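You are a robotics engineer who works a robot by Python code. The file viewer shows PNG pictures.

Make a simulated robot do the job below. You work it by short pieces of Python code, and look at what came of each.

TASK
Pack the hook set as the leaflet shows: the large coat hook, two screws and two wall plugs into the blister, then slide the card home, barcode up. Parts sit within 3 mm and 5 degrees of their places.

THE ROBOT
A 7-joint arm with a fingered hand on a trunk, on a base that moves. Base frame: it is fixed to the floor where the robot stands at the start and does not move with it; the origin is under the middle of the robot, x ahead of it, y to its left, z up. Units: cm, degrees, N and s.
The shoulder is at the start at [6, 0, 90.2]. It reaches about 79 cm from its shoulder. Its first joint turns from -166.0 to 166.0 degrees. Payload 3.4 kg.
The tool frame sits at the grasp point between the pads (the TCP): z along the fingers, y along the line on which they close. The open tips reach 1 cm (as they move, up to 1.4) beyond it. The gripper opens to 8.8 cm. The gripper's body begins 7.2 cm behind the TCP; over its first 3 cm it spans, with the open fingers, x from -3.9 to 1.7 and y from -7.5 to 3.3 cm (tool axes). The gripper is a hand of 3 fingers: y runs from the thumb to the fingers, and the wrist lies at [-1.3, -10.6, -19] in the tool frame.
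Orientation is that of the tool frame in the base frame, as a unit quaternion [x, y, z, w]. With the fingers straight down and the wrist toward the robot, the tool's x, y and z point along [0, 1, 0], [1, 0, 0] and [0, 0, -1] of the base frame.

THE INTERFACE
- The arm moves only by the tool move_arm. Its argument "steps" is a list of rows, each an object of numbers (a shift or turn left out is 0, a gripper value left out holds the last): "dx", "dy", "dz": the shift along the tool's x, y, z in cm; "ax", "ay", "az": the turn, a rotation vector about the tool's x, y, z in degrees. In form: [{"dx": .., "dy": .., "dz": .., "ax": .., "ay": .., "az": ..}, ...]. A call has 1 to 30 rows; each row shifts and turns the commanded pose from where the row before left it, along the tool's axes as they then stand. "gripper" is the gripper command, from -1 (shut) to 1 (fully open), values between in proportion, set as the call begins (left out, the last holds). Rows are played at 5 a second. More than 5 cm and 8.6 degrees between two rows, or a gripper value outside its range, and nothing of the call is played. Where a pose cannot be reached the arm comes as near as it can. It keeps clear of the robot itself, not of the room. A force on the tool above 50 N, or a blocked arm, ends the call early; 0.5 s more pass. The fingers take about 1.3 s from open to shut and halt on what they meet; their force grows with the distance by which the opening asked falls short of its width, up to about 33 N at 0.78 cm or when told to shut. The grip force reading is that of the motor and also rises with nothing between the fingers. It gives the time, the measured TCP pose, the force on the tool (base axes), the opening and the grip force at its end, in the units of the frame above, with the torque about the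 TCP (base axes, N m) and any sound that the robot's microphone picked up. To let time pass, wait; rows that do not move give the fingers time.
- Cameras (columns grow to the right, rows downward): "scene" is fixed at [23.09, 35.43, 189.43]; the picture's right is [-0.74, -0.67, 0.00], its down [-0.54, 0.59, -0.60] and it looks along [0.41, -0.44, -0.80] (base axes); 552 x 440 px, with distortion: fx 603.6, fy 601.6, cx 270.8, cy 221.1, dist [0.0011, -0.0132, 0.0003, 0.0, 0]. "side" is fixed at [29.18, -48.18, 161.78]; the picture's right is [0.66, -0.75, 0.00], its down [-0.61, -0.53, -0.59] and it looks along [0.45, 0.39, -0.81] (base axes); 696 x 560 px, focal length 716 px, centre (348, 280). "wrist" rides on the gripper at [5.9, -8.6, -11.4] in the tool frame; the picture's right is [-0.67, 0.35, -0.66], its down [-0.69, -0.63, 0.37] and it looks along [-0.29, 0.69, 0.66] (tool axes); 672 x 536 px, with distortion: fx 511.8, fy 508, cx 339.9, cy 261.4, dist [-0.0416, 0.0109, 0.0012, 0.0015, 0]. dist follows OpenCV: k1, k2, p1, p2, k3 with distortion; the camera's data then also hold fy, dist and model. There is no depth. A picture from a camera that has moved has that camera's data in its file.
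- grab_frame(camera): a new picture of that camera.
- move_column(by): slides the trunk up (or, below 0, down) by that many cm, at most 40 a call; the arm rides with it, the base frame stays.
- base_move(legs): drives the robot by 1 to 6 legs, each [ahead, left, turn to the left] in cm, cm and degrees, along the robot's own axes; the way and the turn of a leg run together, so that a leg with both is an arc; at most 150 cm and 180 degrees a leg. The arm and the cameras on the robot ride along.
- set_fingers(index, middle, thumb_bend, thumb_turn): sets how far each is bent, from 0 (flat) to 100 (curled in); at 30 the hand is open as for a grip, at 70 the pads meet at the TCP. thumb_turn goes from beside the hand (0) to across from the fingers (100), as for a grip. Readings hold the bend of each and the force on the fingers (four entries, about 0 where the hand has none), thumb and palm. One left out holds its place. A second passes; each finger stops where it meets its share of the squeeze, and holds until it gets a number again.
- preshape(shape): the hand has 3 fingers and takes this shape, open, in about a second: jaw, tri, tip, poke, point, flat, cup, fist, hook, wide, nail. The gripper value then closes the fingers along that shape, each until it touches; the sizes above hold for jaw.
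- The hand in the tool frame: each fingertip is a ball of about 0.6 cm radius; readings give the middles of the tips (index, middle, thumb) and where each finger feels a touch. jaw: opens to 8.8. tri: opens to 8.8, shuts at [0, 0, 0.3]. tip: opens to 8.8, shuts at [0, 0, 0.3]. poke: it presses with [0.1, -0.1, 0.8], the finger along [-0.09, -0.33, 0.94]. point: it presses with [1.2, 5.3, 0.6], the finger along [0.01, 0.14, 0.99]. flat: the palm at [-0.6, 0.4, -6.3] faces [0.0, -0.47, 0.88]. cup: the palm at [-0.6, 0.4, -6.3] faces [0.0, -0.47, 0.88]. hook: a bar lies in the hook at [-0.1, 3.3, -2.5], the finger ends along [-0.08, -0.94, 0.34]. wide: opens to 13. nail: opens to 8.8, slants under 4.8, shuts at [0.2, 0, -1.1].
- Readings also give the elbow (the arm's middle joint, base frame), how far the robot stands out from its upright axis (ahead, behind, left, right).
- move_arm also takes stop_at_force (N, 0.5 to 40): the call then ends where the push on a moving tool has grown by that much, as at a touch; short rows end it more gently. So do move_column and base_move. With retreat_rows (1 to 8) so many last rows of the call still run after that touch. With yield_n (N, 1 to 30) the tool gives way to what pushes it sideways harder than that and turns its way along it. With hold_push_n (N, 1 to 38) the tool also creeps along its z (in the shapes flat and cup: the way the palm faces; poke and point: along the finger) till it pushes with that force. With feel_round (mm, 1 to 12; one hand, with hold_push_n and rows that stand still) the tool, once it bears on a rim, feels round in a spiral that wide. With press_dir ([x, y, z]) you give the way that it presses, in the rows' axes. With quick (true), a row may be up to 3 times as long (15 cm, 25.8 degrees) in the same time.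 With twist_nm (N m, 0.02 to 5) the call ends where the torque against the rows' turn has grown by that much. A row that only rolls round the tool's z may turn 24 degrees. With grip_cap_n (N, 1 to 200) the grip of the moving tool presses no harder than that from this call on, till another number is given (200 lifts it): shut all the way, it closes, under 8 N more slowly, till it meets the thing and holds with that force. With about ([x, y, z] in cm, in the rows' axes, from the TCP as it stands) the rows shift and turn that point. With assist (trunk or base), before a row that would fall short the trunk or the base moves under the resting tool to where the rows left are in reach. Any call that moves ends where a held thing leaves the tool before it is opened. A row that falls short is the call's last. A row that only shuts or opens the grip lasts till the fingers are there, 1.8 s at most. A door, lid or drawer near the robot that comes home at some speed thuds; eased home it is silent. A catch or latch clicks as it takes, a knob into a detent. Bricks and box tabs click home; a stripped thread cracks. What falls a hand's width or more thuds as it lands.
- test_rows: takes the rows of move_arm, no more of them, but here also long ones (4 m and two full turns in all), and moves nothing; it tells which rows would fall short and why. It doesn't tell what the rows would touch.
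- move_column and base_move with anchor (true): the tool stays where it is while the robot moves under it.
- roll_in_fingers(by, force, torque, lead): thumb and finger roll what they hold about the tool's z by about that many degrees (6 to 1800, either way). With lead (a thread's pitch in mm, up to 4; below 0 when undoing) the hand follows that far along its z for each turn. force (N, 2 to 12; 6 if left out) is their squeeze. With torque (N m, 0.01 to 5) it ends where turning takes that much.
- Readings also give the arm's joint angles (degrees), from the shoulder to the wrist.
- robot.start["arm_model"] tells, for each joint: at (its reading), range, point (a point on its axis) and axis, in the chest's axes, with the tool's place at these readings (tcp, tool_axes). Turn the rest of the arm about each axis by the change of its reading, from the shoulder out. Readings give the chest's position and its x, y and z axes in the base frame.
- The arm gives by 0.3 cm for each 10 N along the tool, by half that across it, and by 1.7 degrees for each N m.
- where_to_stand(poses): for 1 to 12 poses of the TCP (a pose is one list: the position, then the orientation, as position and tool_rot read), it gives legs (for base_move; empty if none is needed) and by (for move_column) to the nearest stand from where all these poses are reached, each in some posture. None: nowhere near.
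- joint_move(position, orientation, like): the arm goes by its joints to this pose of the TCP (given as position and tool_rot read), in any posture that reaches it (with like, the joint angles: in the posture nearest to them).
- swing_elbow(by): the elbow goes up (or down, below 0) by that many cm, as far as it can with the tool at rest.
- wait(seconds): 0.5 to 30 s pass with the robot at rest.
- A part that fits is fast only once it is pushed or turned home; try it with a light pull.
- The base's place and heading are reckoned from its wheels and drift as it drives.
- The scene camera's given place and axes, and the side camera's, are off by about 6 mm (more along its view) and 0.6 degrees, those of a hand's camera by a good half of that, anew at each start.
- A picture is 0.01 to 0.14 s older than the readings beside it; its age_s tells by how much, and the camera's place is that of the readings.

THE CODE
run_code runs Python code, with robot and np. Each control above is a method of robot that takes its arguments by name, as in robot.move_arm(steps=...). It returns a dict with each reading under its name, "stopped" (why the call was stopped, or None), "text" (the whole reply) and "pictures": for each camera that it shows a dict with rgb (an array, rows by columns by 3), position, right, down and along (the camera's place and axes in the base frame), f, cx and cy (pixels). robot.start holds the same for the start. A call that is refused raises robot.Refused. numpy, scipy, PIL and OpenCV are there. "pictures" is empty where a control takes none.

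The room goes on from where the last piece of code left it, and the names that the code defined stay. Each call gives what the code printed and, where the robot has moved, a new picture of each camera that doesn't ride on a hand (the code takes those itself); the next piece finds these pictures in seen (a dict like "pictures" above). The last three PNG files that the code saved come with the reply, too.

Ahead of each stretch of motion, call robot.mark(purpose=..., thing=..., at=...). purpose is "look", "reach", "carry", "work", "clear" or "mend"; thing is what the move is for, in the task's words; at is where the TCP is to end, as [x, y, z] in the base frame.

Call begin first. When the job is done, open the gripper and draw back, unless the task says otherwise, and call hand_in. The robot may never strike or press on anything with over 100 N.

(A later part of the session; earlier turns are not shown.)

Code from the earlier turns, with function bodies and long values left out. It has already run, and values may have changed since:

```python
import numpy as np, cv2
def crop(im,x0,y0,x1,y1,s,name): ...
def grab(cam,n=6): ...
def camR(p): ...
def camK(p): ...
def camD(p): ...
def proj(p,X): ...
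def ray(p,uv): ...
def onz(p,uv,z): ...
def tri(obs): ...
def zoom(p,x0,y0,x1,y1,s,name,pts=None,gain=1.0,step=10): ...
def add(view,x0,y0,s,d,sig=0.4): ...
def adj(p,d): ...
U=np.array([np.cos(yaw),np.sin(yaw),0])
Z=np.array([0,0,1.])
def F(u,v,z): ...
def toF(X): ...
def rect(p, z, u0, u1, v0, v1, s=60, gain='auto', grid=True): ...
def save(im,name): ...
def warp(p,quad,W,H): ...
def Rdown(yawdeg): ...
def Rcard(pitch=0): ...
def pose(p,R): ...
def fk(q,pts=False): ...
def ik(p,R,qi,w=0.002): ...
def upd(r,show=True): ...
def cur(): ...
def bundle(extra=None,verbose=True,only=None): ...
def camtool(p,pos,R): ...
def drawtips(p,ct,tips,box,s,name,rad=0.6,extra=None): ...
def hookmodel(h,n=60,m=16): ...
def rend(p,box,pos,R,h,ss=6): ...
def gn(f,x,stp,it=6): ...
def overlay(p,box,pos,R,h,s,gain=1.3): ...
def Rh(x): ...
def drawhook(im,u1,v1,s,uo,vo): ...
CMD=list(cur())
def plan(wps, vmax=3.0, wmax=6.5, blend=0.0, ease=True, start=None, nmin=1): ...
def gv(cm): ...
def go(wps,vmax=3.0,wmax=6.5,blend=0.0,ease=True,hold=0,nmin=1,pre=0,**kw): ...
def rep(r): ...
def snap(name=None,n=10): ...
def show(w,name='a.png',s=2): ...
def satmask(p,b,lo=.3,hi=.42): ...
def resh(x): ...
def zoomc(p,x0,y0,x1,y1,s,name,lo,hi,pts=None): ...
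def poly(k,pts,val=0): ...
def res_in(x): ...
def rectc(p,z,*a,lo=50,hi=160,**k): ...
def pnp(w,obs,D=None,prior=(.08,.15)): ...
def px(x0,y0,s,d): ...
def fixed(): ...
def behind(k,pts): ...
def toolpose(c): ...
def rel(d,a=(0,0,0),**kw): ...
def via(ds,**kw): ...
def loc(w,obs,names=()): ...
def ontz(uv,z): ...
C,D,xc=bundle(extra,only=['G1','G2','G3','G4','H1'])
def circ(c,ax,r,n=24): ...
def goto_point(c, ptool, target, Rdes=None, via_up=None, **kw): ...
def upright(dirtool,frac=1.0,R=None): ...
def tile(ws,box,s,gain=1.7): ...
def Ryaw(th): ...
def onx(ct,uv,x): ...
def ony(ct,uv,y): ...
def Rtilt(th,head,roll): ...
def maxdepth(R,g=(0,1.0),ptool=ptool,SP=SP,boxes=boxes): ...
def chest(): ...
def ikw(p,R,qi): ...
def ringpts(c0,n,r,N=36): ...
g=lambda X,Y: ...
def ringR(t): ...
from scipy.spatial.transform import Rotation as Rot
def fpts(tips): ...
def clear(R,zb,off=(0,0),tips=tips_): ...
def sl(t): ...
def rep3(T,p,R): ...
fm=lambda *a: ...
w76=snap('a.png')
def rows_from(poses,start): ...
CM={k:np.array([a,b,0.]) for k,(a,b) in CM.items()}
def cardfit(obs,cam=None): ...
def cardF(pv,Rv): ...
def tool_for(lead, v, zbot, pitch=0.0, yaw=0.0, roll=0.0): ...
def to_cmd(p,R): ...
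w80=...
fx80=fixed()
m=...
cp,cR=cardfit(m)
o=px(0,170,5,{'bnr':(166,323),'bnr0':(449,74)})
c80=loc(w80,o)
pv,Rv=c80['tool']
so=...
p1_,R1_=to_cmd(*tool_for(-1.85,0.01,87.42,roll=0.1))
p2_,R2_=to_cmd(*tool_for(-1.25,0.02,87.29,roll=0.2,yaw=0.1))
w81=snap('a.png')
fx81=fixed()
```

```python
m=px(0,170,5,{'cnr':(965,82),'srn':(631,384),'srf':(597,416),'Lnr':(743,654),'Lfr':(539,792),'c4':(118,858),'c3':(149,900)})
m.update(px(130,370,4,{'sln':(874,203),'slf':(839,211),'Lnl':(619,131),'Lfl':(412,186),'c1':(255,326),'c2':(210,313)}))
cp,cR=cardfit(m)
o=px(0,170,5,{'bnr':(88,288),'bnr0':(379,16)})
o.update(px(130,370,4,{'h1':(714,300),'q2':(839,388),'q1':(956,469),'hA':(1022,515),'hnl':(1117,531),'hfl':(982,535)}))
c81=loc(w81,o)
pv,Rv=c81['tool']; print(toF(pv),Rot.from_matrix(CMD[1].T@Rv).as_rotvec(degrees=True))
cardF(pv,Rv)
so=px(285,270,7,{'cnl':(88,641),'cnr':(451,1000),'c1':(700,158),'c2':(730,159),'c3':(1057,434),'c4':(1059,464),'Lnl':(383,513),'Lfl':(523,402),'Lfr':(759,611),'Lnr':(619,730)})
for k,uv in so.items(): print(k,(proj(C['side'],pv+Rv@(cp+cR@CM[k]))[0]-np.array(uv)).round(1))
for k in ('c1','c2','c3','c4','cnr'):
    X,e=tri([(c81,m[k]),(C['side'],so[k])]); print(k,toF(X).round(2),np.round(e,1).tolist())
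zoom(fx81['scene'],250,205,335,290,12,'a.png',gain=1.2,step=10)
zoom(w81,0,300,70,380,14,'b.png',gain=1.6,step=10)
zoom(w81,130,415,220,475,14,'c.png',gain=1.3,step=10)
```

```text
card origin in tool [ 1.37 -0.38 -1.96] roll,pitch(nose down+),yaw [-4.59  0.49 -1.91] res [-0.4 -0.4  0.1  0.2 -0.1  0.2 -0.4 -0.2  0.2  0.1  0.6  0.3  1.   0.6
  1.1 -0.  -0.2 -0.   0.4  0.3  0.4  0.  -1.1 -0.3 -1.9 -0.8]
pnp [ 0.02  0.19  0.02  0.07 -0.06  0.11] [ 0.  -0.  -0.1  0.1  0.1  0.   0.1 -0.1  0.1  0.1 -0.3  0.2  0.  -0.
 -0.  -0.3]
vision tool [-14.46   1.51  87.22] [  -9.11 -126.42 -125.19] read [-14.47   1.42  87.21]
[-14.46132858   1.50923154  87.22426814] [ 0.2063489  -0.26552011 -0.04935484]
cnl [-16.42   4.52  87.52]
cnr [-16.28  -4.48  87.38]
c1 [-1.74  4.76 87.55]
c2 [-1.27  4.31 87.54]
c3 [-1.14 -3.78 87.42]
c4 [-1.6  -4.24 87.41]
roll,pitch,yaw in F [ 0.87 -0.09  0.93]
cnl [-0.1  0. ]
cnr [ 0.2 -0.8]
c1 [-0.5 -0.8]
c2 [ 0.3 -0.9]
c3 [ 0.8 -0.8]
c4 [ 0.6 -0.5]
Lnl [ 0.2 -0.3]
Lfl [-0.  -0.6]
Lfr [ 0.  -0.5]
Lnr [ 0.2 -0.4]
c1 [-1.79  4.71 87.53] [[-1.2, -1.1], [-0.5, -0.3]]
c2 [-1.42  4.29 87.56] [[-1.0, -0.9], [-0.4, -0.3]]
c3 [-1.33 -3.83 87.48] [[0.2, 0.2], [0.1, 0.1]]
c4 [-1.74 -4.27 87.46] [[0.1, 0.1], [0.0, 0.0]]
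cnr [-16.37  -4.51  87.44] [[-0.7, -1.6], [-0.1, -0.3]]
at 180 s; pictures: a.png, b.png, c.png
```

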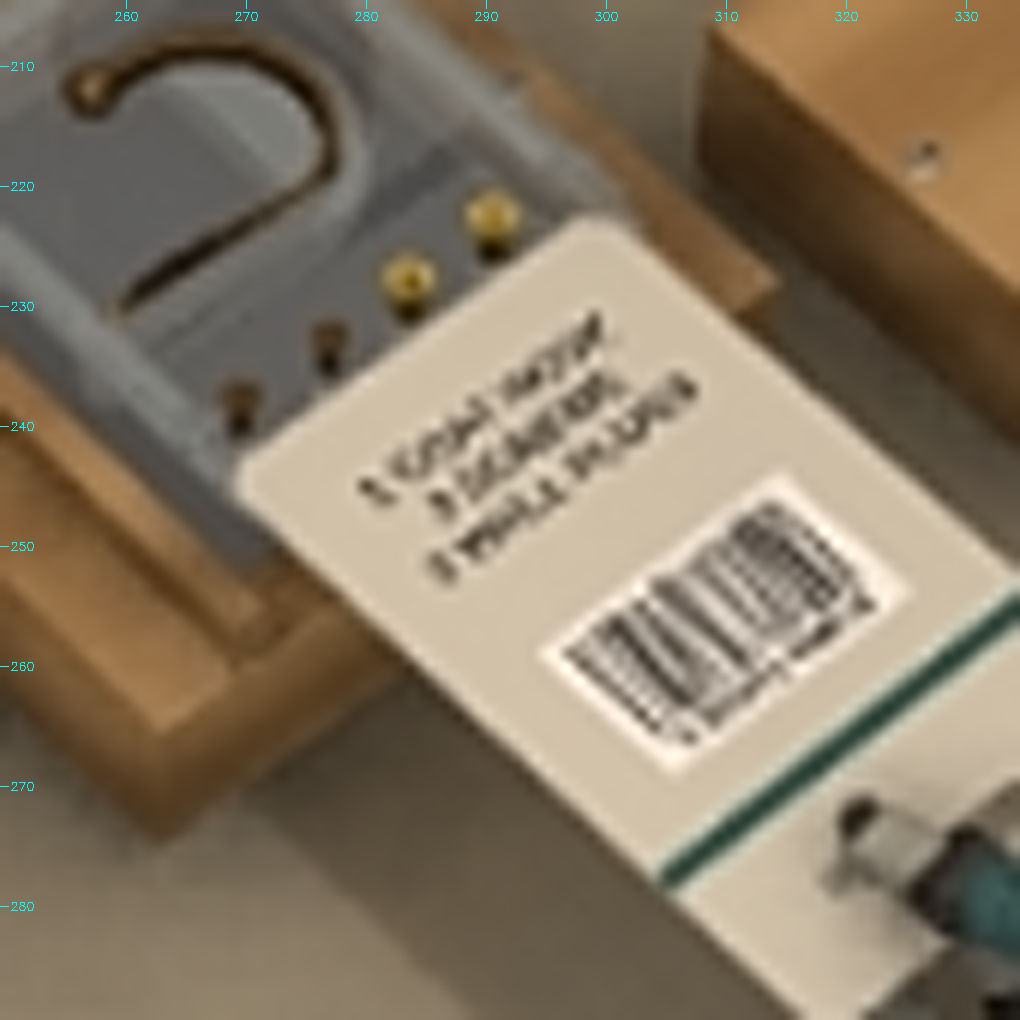

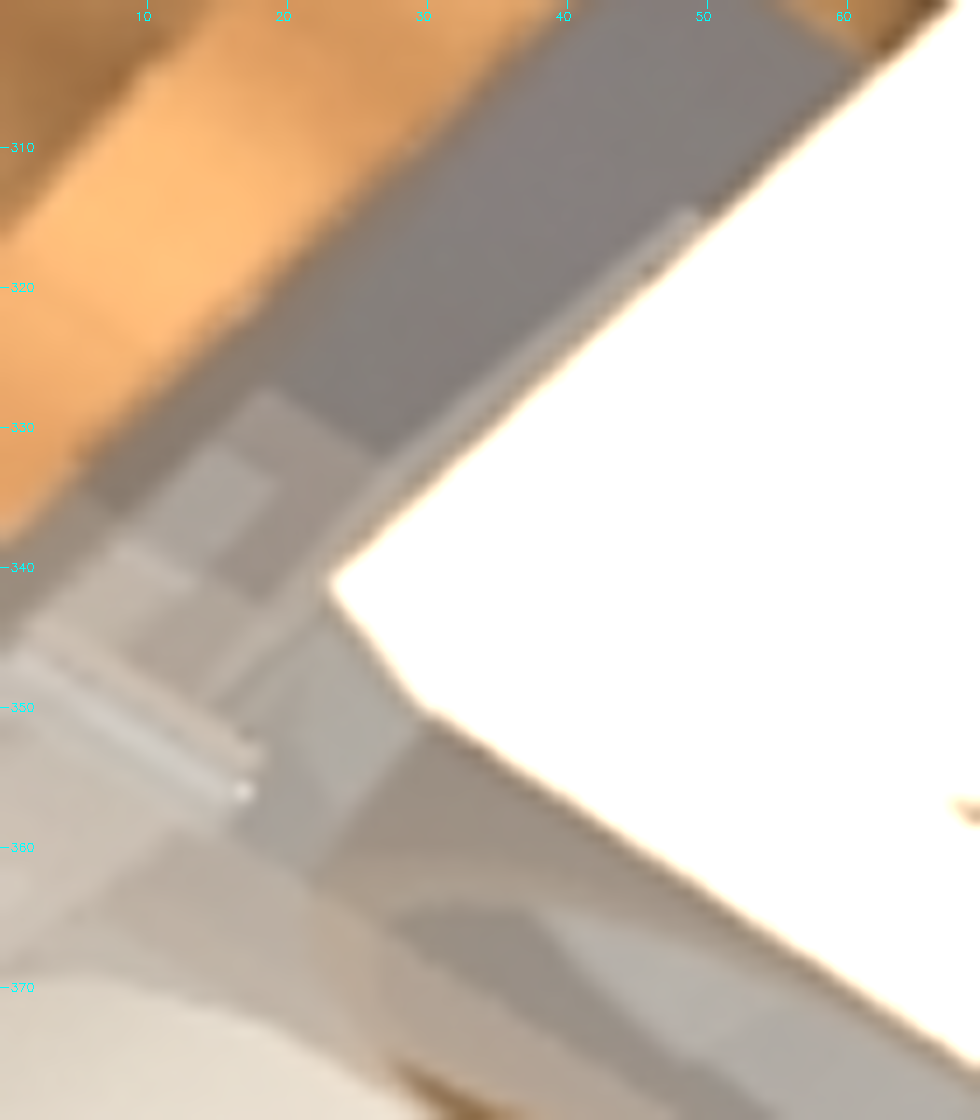

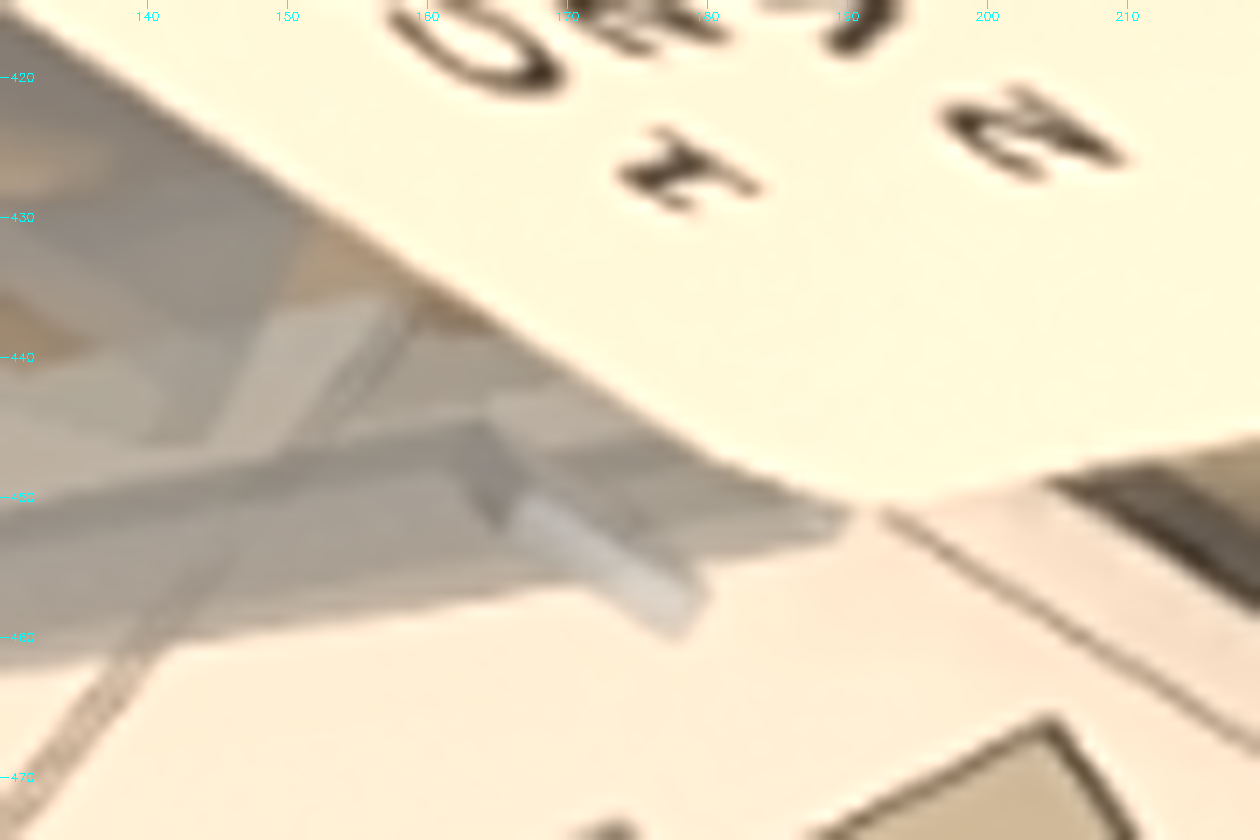

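```python
wps=[to_cmd(*tool_for(-1.2,0.0,87.29)),to_cmd(*tool_for(-0.3,-0.01,87.25)),to_cmd(*tool_for(1.25,-0.01,87.23))]
print([toF(p).round(2) for p,_ in wps],toF(CMD[0]))
rows0=rows_from([wps[0]],CMD)
half={k:v/2 for k,v in rows0[0].items()}
pp=[wps[0]]
for a,b,n in ((wps[0],wps[1],3),(wps[1],wps[2],4)):
    for i in range(1,n+1): pp.append((a[0]+(b[0]-a[0])*i/n,b[1]))
mid=((CMD[0]+wps[0][0])/2,(Rot.from_matrix(CMD[1])*Rot.from_rotvec(Rot.from_matrix(CMD[1].T@wps[0][1]).as_rotvec()/2)).as_matrix())
rows=rows_from([mid]+pp,CMD)
r=robot.move_arm(steps=rows,stop_at_force=4)
upd(r)
if r['stopped'] is None: CMD[0],CMD[1]=pp[-1][0].copy(),pp[-1][1].copy()
print(r['stopped'],toF(np.array(r['position'])),toF(CMD[0]))
w82=snap('a.png')
zoom(w82,0,170,210,420,5,'a.png',gain=1.3,step=10)
zoom(w82,130,370,430,536,4,'b.png',gain=1.3,step=10)
fx82=fixed()
zoom(fx82['side'],295,255,475,410,7,'c.png',gain=1.3,step=10)
```

```text
[array([-14.34,   1.33,  87.16]), array([-13.44,   1.32,  87.12]), array([-11.89,   1.32,  87.1 ])] [-14.36172914   1.38931976  87.19464482]
{'stopped': None, 'clock': 182.5, 'position': [60.53, -18.42, 86.94], 'tool_rot': [-0.457, 0.537, -0.499, 0.503], 'wrist_force': [0.4, -0.5, 0.0], 'torque': [-0.01, -0.03, -0.03], 'finger_gap': 0.02, 'grasp_force': 14.2, 'shape': 'tri', 'bend': [68.0, 71.0, 70.0, 100.0], 'finger forces': [7.1, 7.9, 0.1, 0.0, 15.0, 0.0], 'fingertips': [[0.74, 0.13, 0.38], [-0.68, 0.37, 0.4], [-0.01, -0.62, 0.26]], 'touch': [[0.63, -0.08, 0.4], [-0.73, -0.07, 0.41], [-0.01, -0.15, 0.36]], 'joint angles': [38.1, -0.2, 1.8, 133.5, 91.6, 28.0, 71.1], 'elbow': [21.91, -1.76, 116.25], "joints allow a turn about the tool's z of": [270.0, -10.0], 'robot x, y, heading': [12.88, 0.16, -0.2], 'chest position': [12.8, 0.16, 90.15]}
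None [-11.87996839   1.47216459  86.94      ] [-11.88947469   1.32498782  87.09700466]
at 182 s; pictures: scene, side, a.png, b.png, c.png
```

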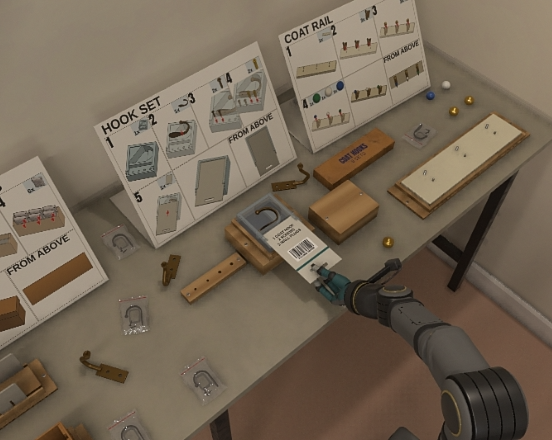

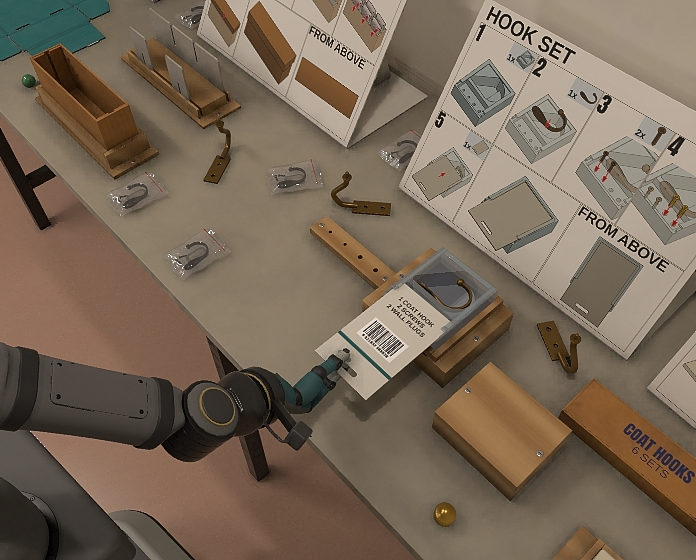

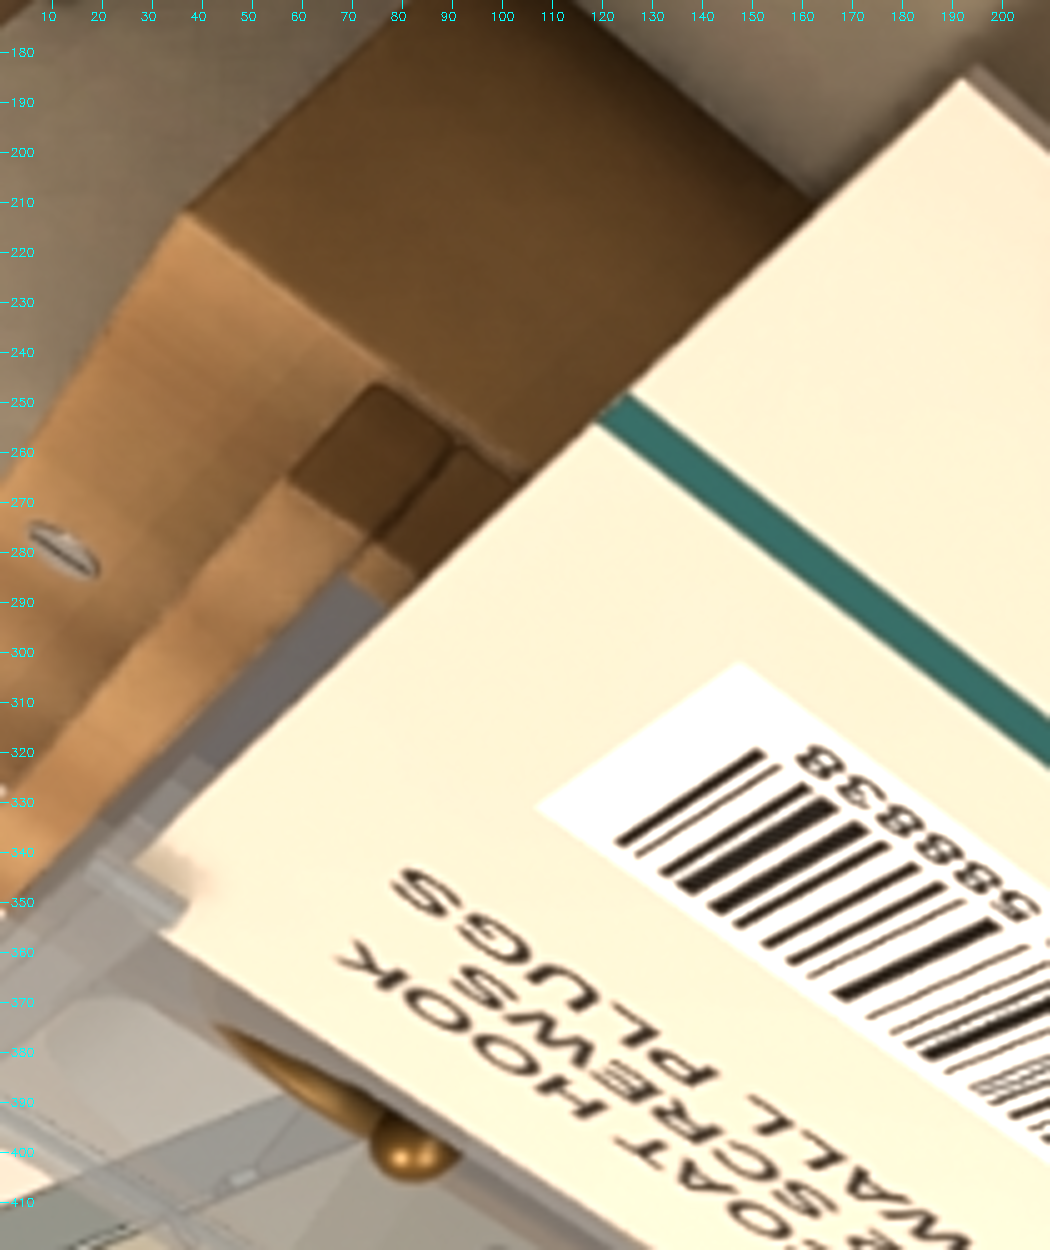

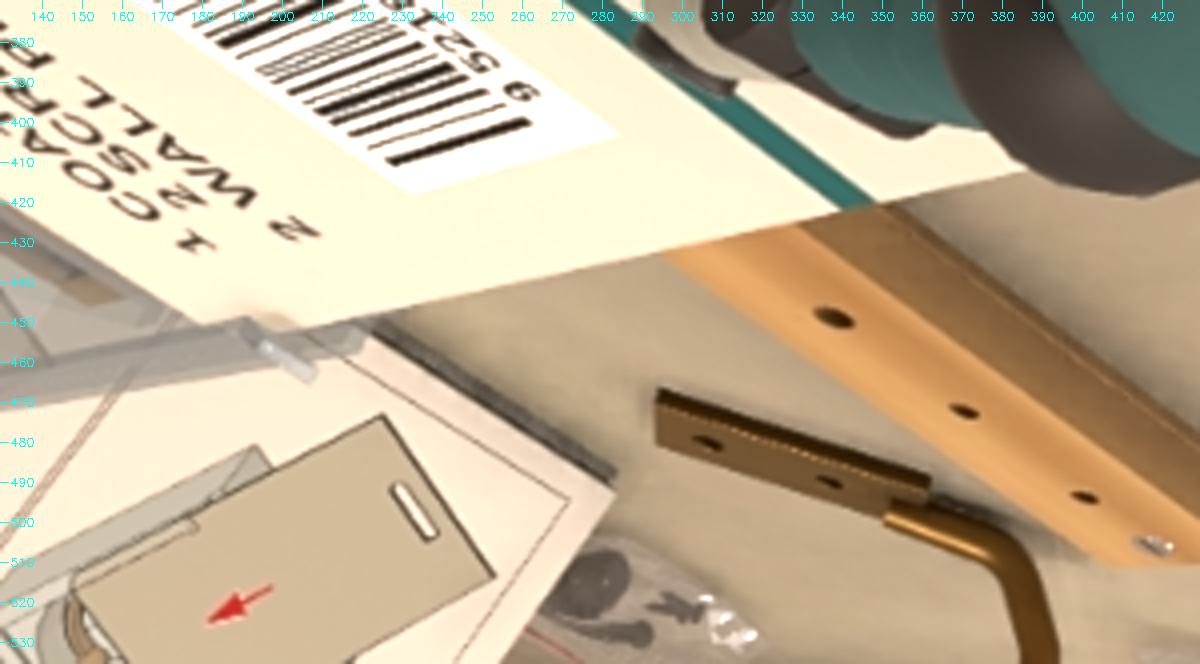

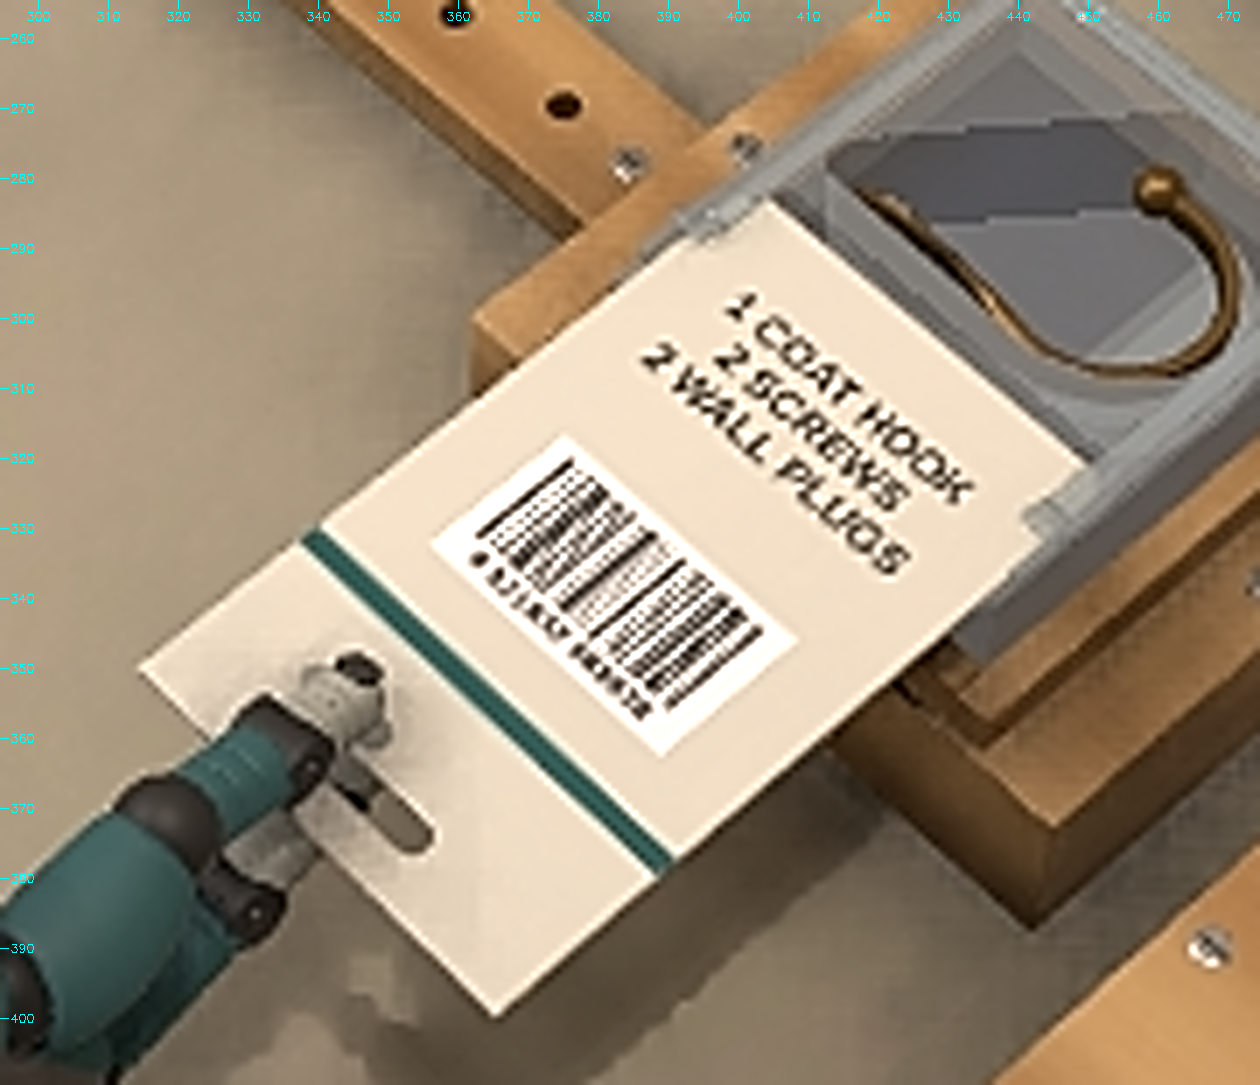

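```python
m=px(0,170,5,{'cnr':(961,77),'srn':(627,391),'srf':(593,423),'Lnr':(739,661),'Lfr':(534,806)})
m.update(px(130,370,4,{'sln':(875,204),'slf':(840,213),'Lnl':(621,135),'Lfl':(413,193)}))
cp,cR=cardfit(m)
o=px(0,170,5,{'bnr':(184,210)})
o.update(px(130,370,4,{'h1':(834,318),'q2':(964,411),'q1':(1085,497),'hA':(1153,545),'hfl':(1113,567)}))
show(w82,'a.png',2)
c82=loc(w82,o)
pv,Rv=c82['tool']; print(toF(pv),Rot.from_matrix(CMD[1].T@Rv).as_rotvec(degrees=True))
cardF(pv,Rv)
so=px(295,255,7,{'cnl':(136,668),'cnr':(496,1019),'Lnl':(430,542),'Lfl':(564,434),'Lfr':(799,640),'Lnr':(662,757)})
for k,uv in so.items(): print(k,(proj(C['side'],pv+Rv@(cp+cR@CM[k]))[0]-np.array(uv)).round(1))
zoom(w76,290,150,380,230,14,'b.png',gain=1.5,step=10)
```

```text
card origin in tool [ 1.38 -0.34 -1.93] roll,pitch(nose down+),yaw [-4.67 -0.29 -1.6 ] res [-0.1  0.2  0.2 -0.2 -0.   0.1 -0.3 -0.1  0.2 -0.2  0.9 -0.2 -0.5 -0.2
 -0.2  0.2 -0.2  0.3]
pnp [ 0.05  0.24  0.02  0.01 -0.07  0.11] [-0.   0.1  0.2 -0.   0.2 -0.1  0.2  0.  -0.   0.3 -1.1 -0.3]
vision tool [-11.94   1.45  87.06] [  -7.21 -125.72 -125.24] read [-11.88   1.47  86.94]
[-11.93669728   1.45492146  87.05931628] [-0.04695369  0.05340132  0.3524222 ]
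cnl [-13.82   4.5   87.29]
cnr [-13.83  -4.5   87.24]
c1 [ 0.86  4.49 87.42]
c2 [ 1.33  4.04 87.42]
c3 [ 1.32 -4.06 87.38]
c4 [ 0.85 -4.51 87.37]
roll,pitch,yaw in F [ 0.32 -0.5  -0.03]
cnl [-0.2 -0.5]
cnr [-0.4 -1. ]
Lnl [-0.4 -0.4]
Lfl [ 0.1 -0.6]
Lfr [-0.2 -0.5]
Lnr [-0.3 -0.7]
at 182 s; pictures: a.png, b.png
```

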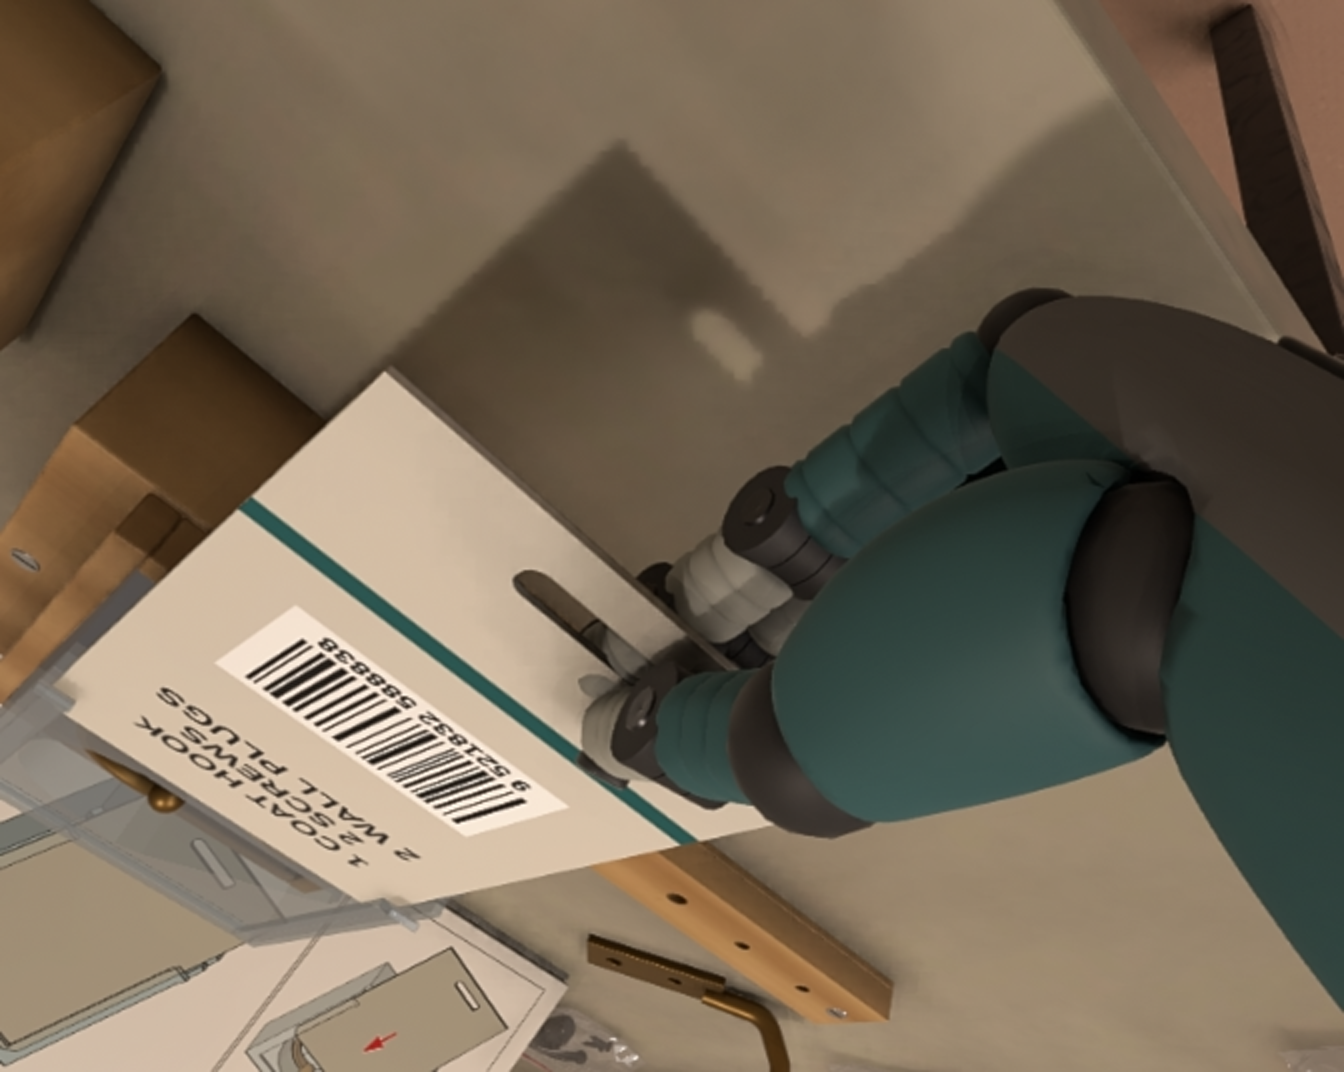

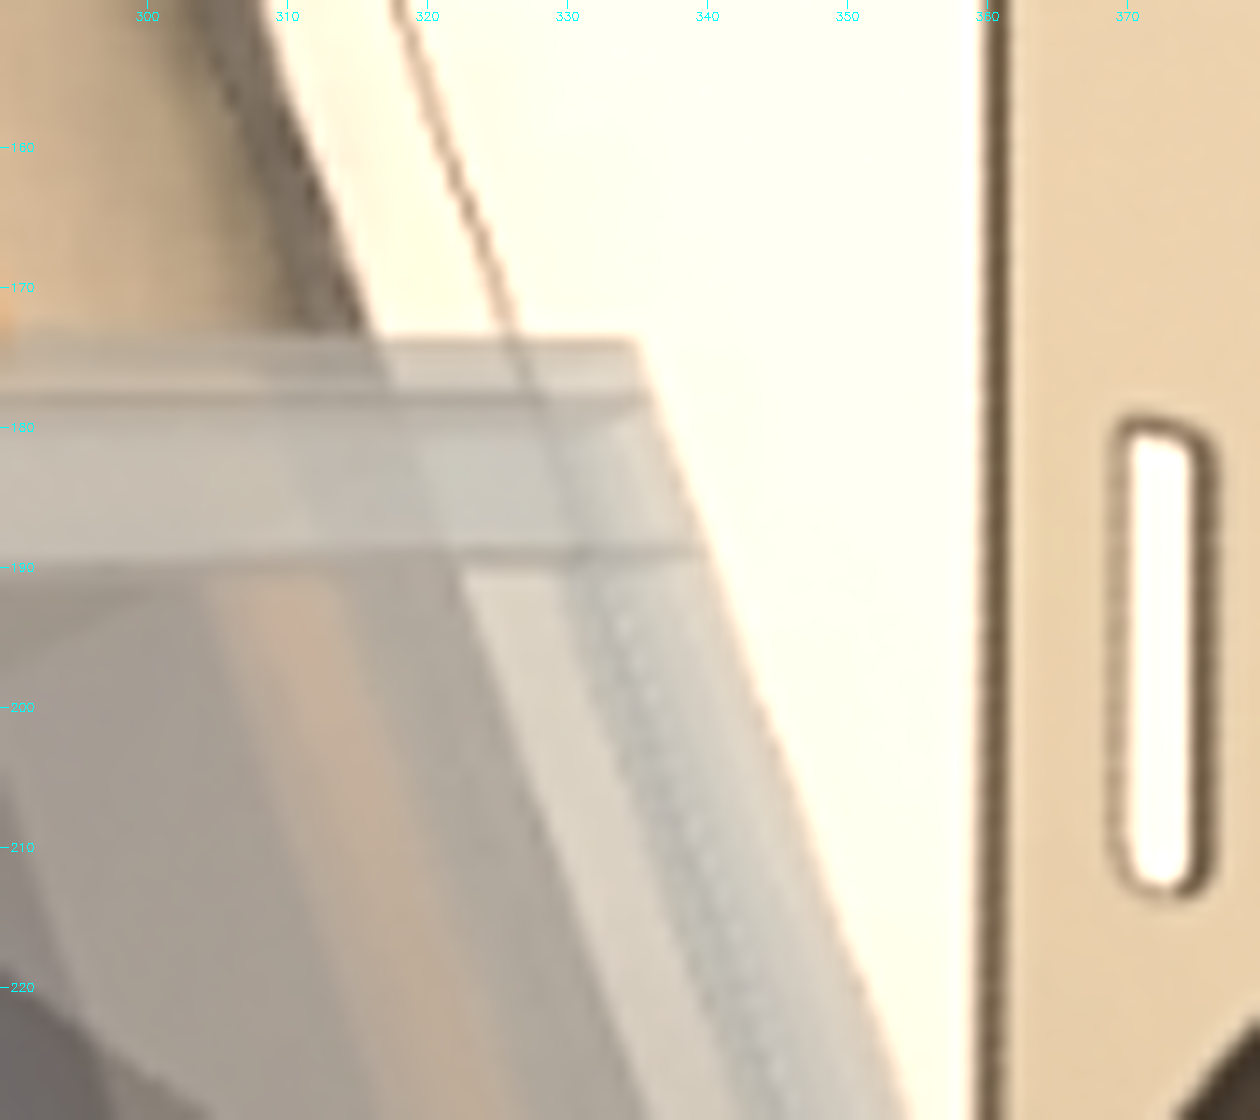

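```python
p0_,R0_=CMD[0].copy(),CMD[1].copy()
s=[0.25]+list(np.arange(0.72,6.4,0.47))+[6.65,6.9,7.08,7.22,7.34,7.46,7.58,7.70,7.82]
pp=[(p0_+U*x+Z*min(0.11,0.11*x/1.2),R0_) for x in s]
rows=rows_from(pp,CMD); print(len(rows),np.round(s,2))
t=robot.test_rows(steps=rows)['text']; print(t)
r=robot.move_arm(steps=rows,stop_at_force=5)
upd(r); print(r['text'])
if r['stopped'] is None: CMD[0],CMD[1]=pp[-1][0].copy(),pp[-1][1].copy()
print(toF(np.array(r['position'])),toF(CMD[0]))
w83=snap('a.png'); show(w83,'a.png',2)
fx83=fixed()
zoom(fx83['side'],335,235,515,390,7,'c.png',gain=1.3,step=10)
```

```text
23 [0.25 0.72 1.19 1.66 2.13 2.6  3.07 3.54 4.01 4.48 4.95 5.42 5.89 6.36
 6.65 6.9  7.08 7.22 7.34 7.46 7.58 7.7  7.82]
every row is in reach
fingertips at the last pose, as now bent (base frame): [[68.6, -20.0, 86.9], [68.7, -18.6, 86.8], [68.6, -19.4, 87.7]]
{'stopped': None, 'clock': 187.5, 'position': [68.05, -19.37, 87.25], 'tool_rot': [-0.457, 0.537, -0.499, 0.503], 'wrist_force': [-1.4, 0.2, -0.5], 'torque': [0.04, 0.01, -0.04], 'finger_gap': 0.02, 'grasp_force': 13.9, 'shape': 'tri', 'bend': [68.0, 70.0, 70.0, 100.0], 'finger forces': [6.9, 8.0, 0.0, 0.1, 14.8, 0.1], 'fingertips': [[0.72, 0.29, 0.42], [-0.68, 0.37, 0.4], [-0.02, -0.41, 0.29]], 'touch': [[0.67, -0.16, 0.36], [-0.71, -0.03, 0.36], [0.03, -0.15, 0.23]], 'joint angles': [33.8, 12.7, 4.2, 117.0, 87.5, 22.4, 79.8], 'elbow': [26.46, -4.84, 114.88], "joints allow a turn about the tool's z of": [260.0, -10.0], 'robot x, y, heading': [12.88, 0.16, -0.2], 'chest position': [12.79, 0.15, 90.15]}
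clock: 187.5
position: [68.05, -19.37, 87.25]
tool_rot: [-0.457, 0.537, -0.499, 0.503]
wrist_force: [-1.4, 0.2, -0.5]
torque: [0.04, 0.01, -0.04]
finger_gap: 0.02
grasp_force: 13.9
shape: tri
bend: [68.0, 70.0, 70.0, 100.0]
finger forces: [6.9, 8.0, 0.0, 0.1, 14.8, 0.1]
fingertips: [[0.72, 0.29, 0.42], [-0.68, 0.37, 0.4], [-0.02, -0.41, 0.29]]
touch: [[0.67, -0.16, 0.36], [-0.71, -0.03, 0.36], [0.03, -0.15, 0.23]]
joint angles: [33.8, 12.7, 4.2, 117.0, 87.5, 22.4, 79.8]
elbow: [26.46, -4.84, 114.88]
joints allow a turn about the tool's z of: [260.0, -10.0]
trunk travel left (down, up): [-37.5, 21.5]
robot x, y, heading: [12.88, 0.16, -0.2]
stands out: [56.7, 25.9, 24.1, 27.0]
chest position: [12.79, 0.15, 90.15]
chest axes: [[1.0, -0.0012, 0.0006], [0.0012, 1.0, -0.0002], [-0.0006, 0.0002, 1.0]]
[-4.3021503   1.30019679 87.25      ] [-4.06947469  1.32498782 87.20700466]
at 188 s; pictures: scene, side, a.png, c.png
```

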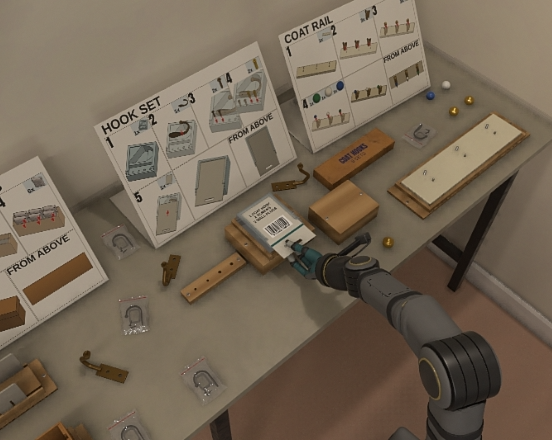

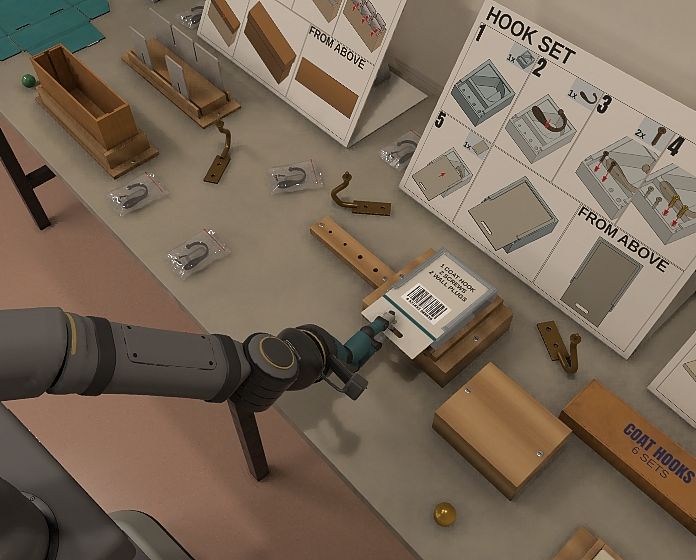

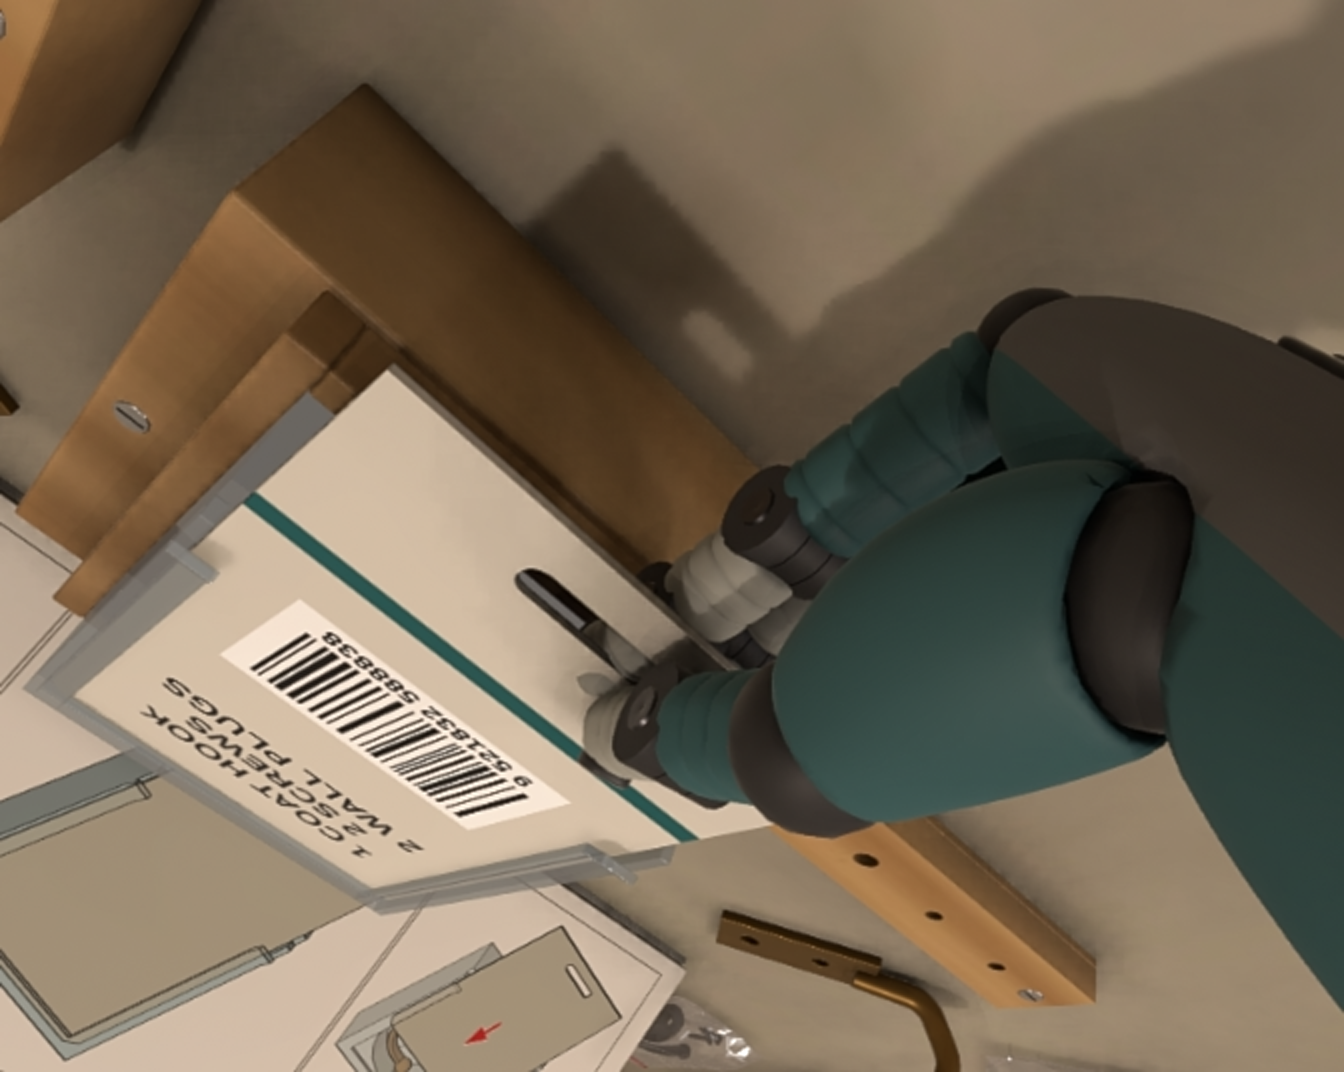

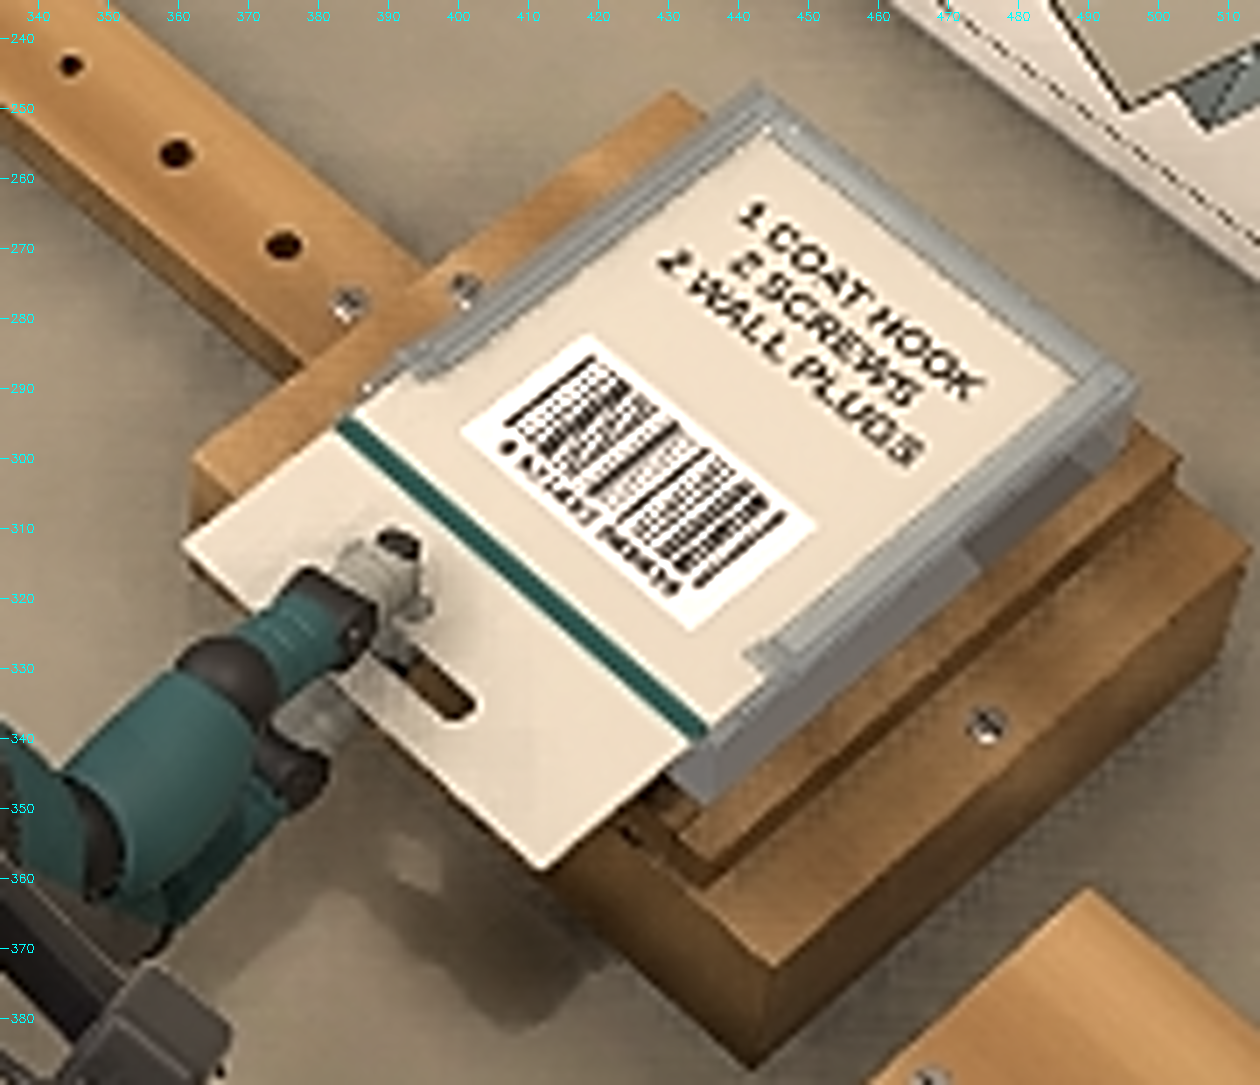

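```python
zoom(w83,0,170,210,420,5,'a.png',gain=1.3,step=10)
zoom(w83,160,370,560,536,3,'b.png',gain=1.3,step=10)
zoom(w83,0,30,210,280,4,'c.png',gain=1.4,step=10)
```

```text
at 188 s; pictures: a.png, b.png, c.png
```

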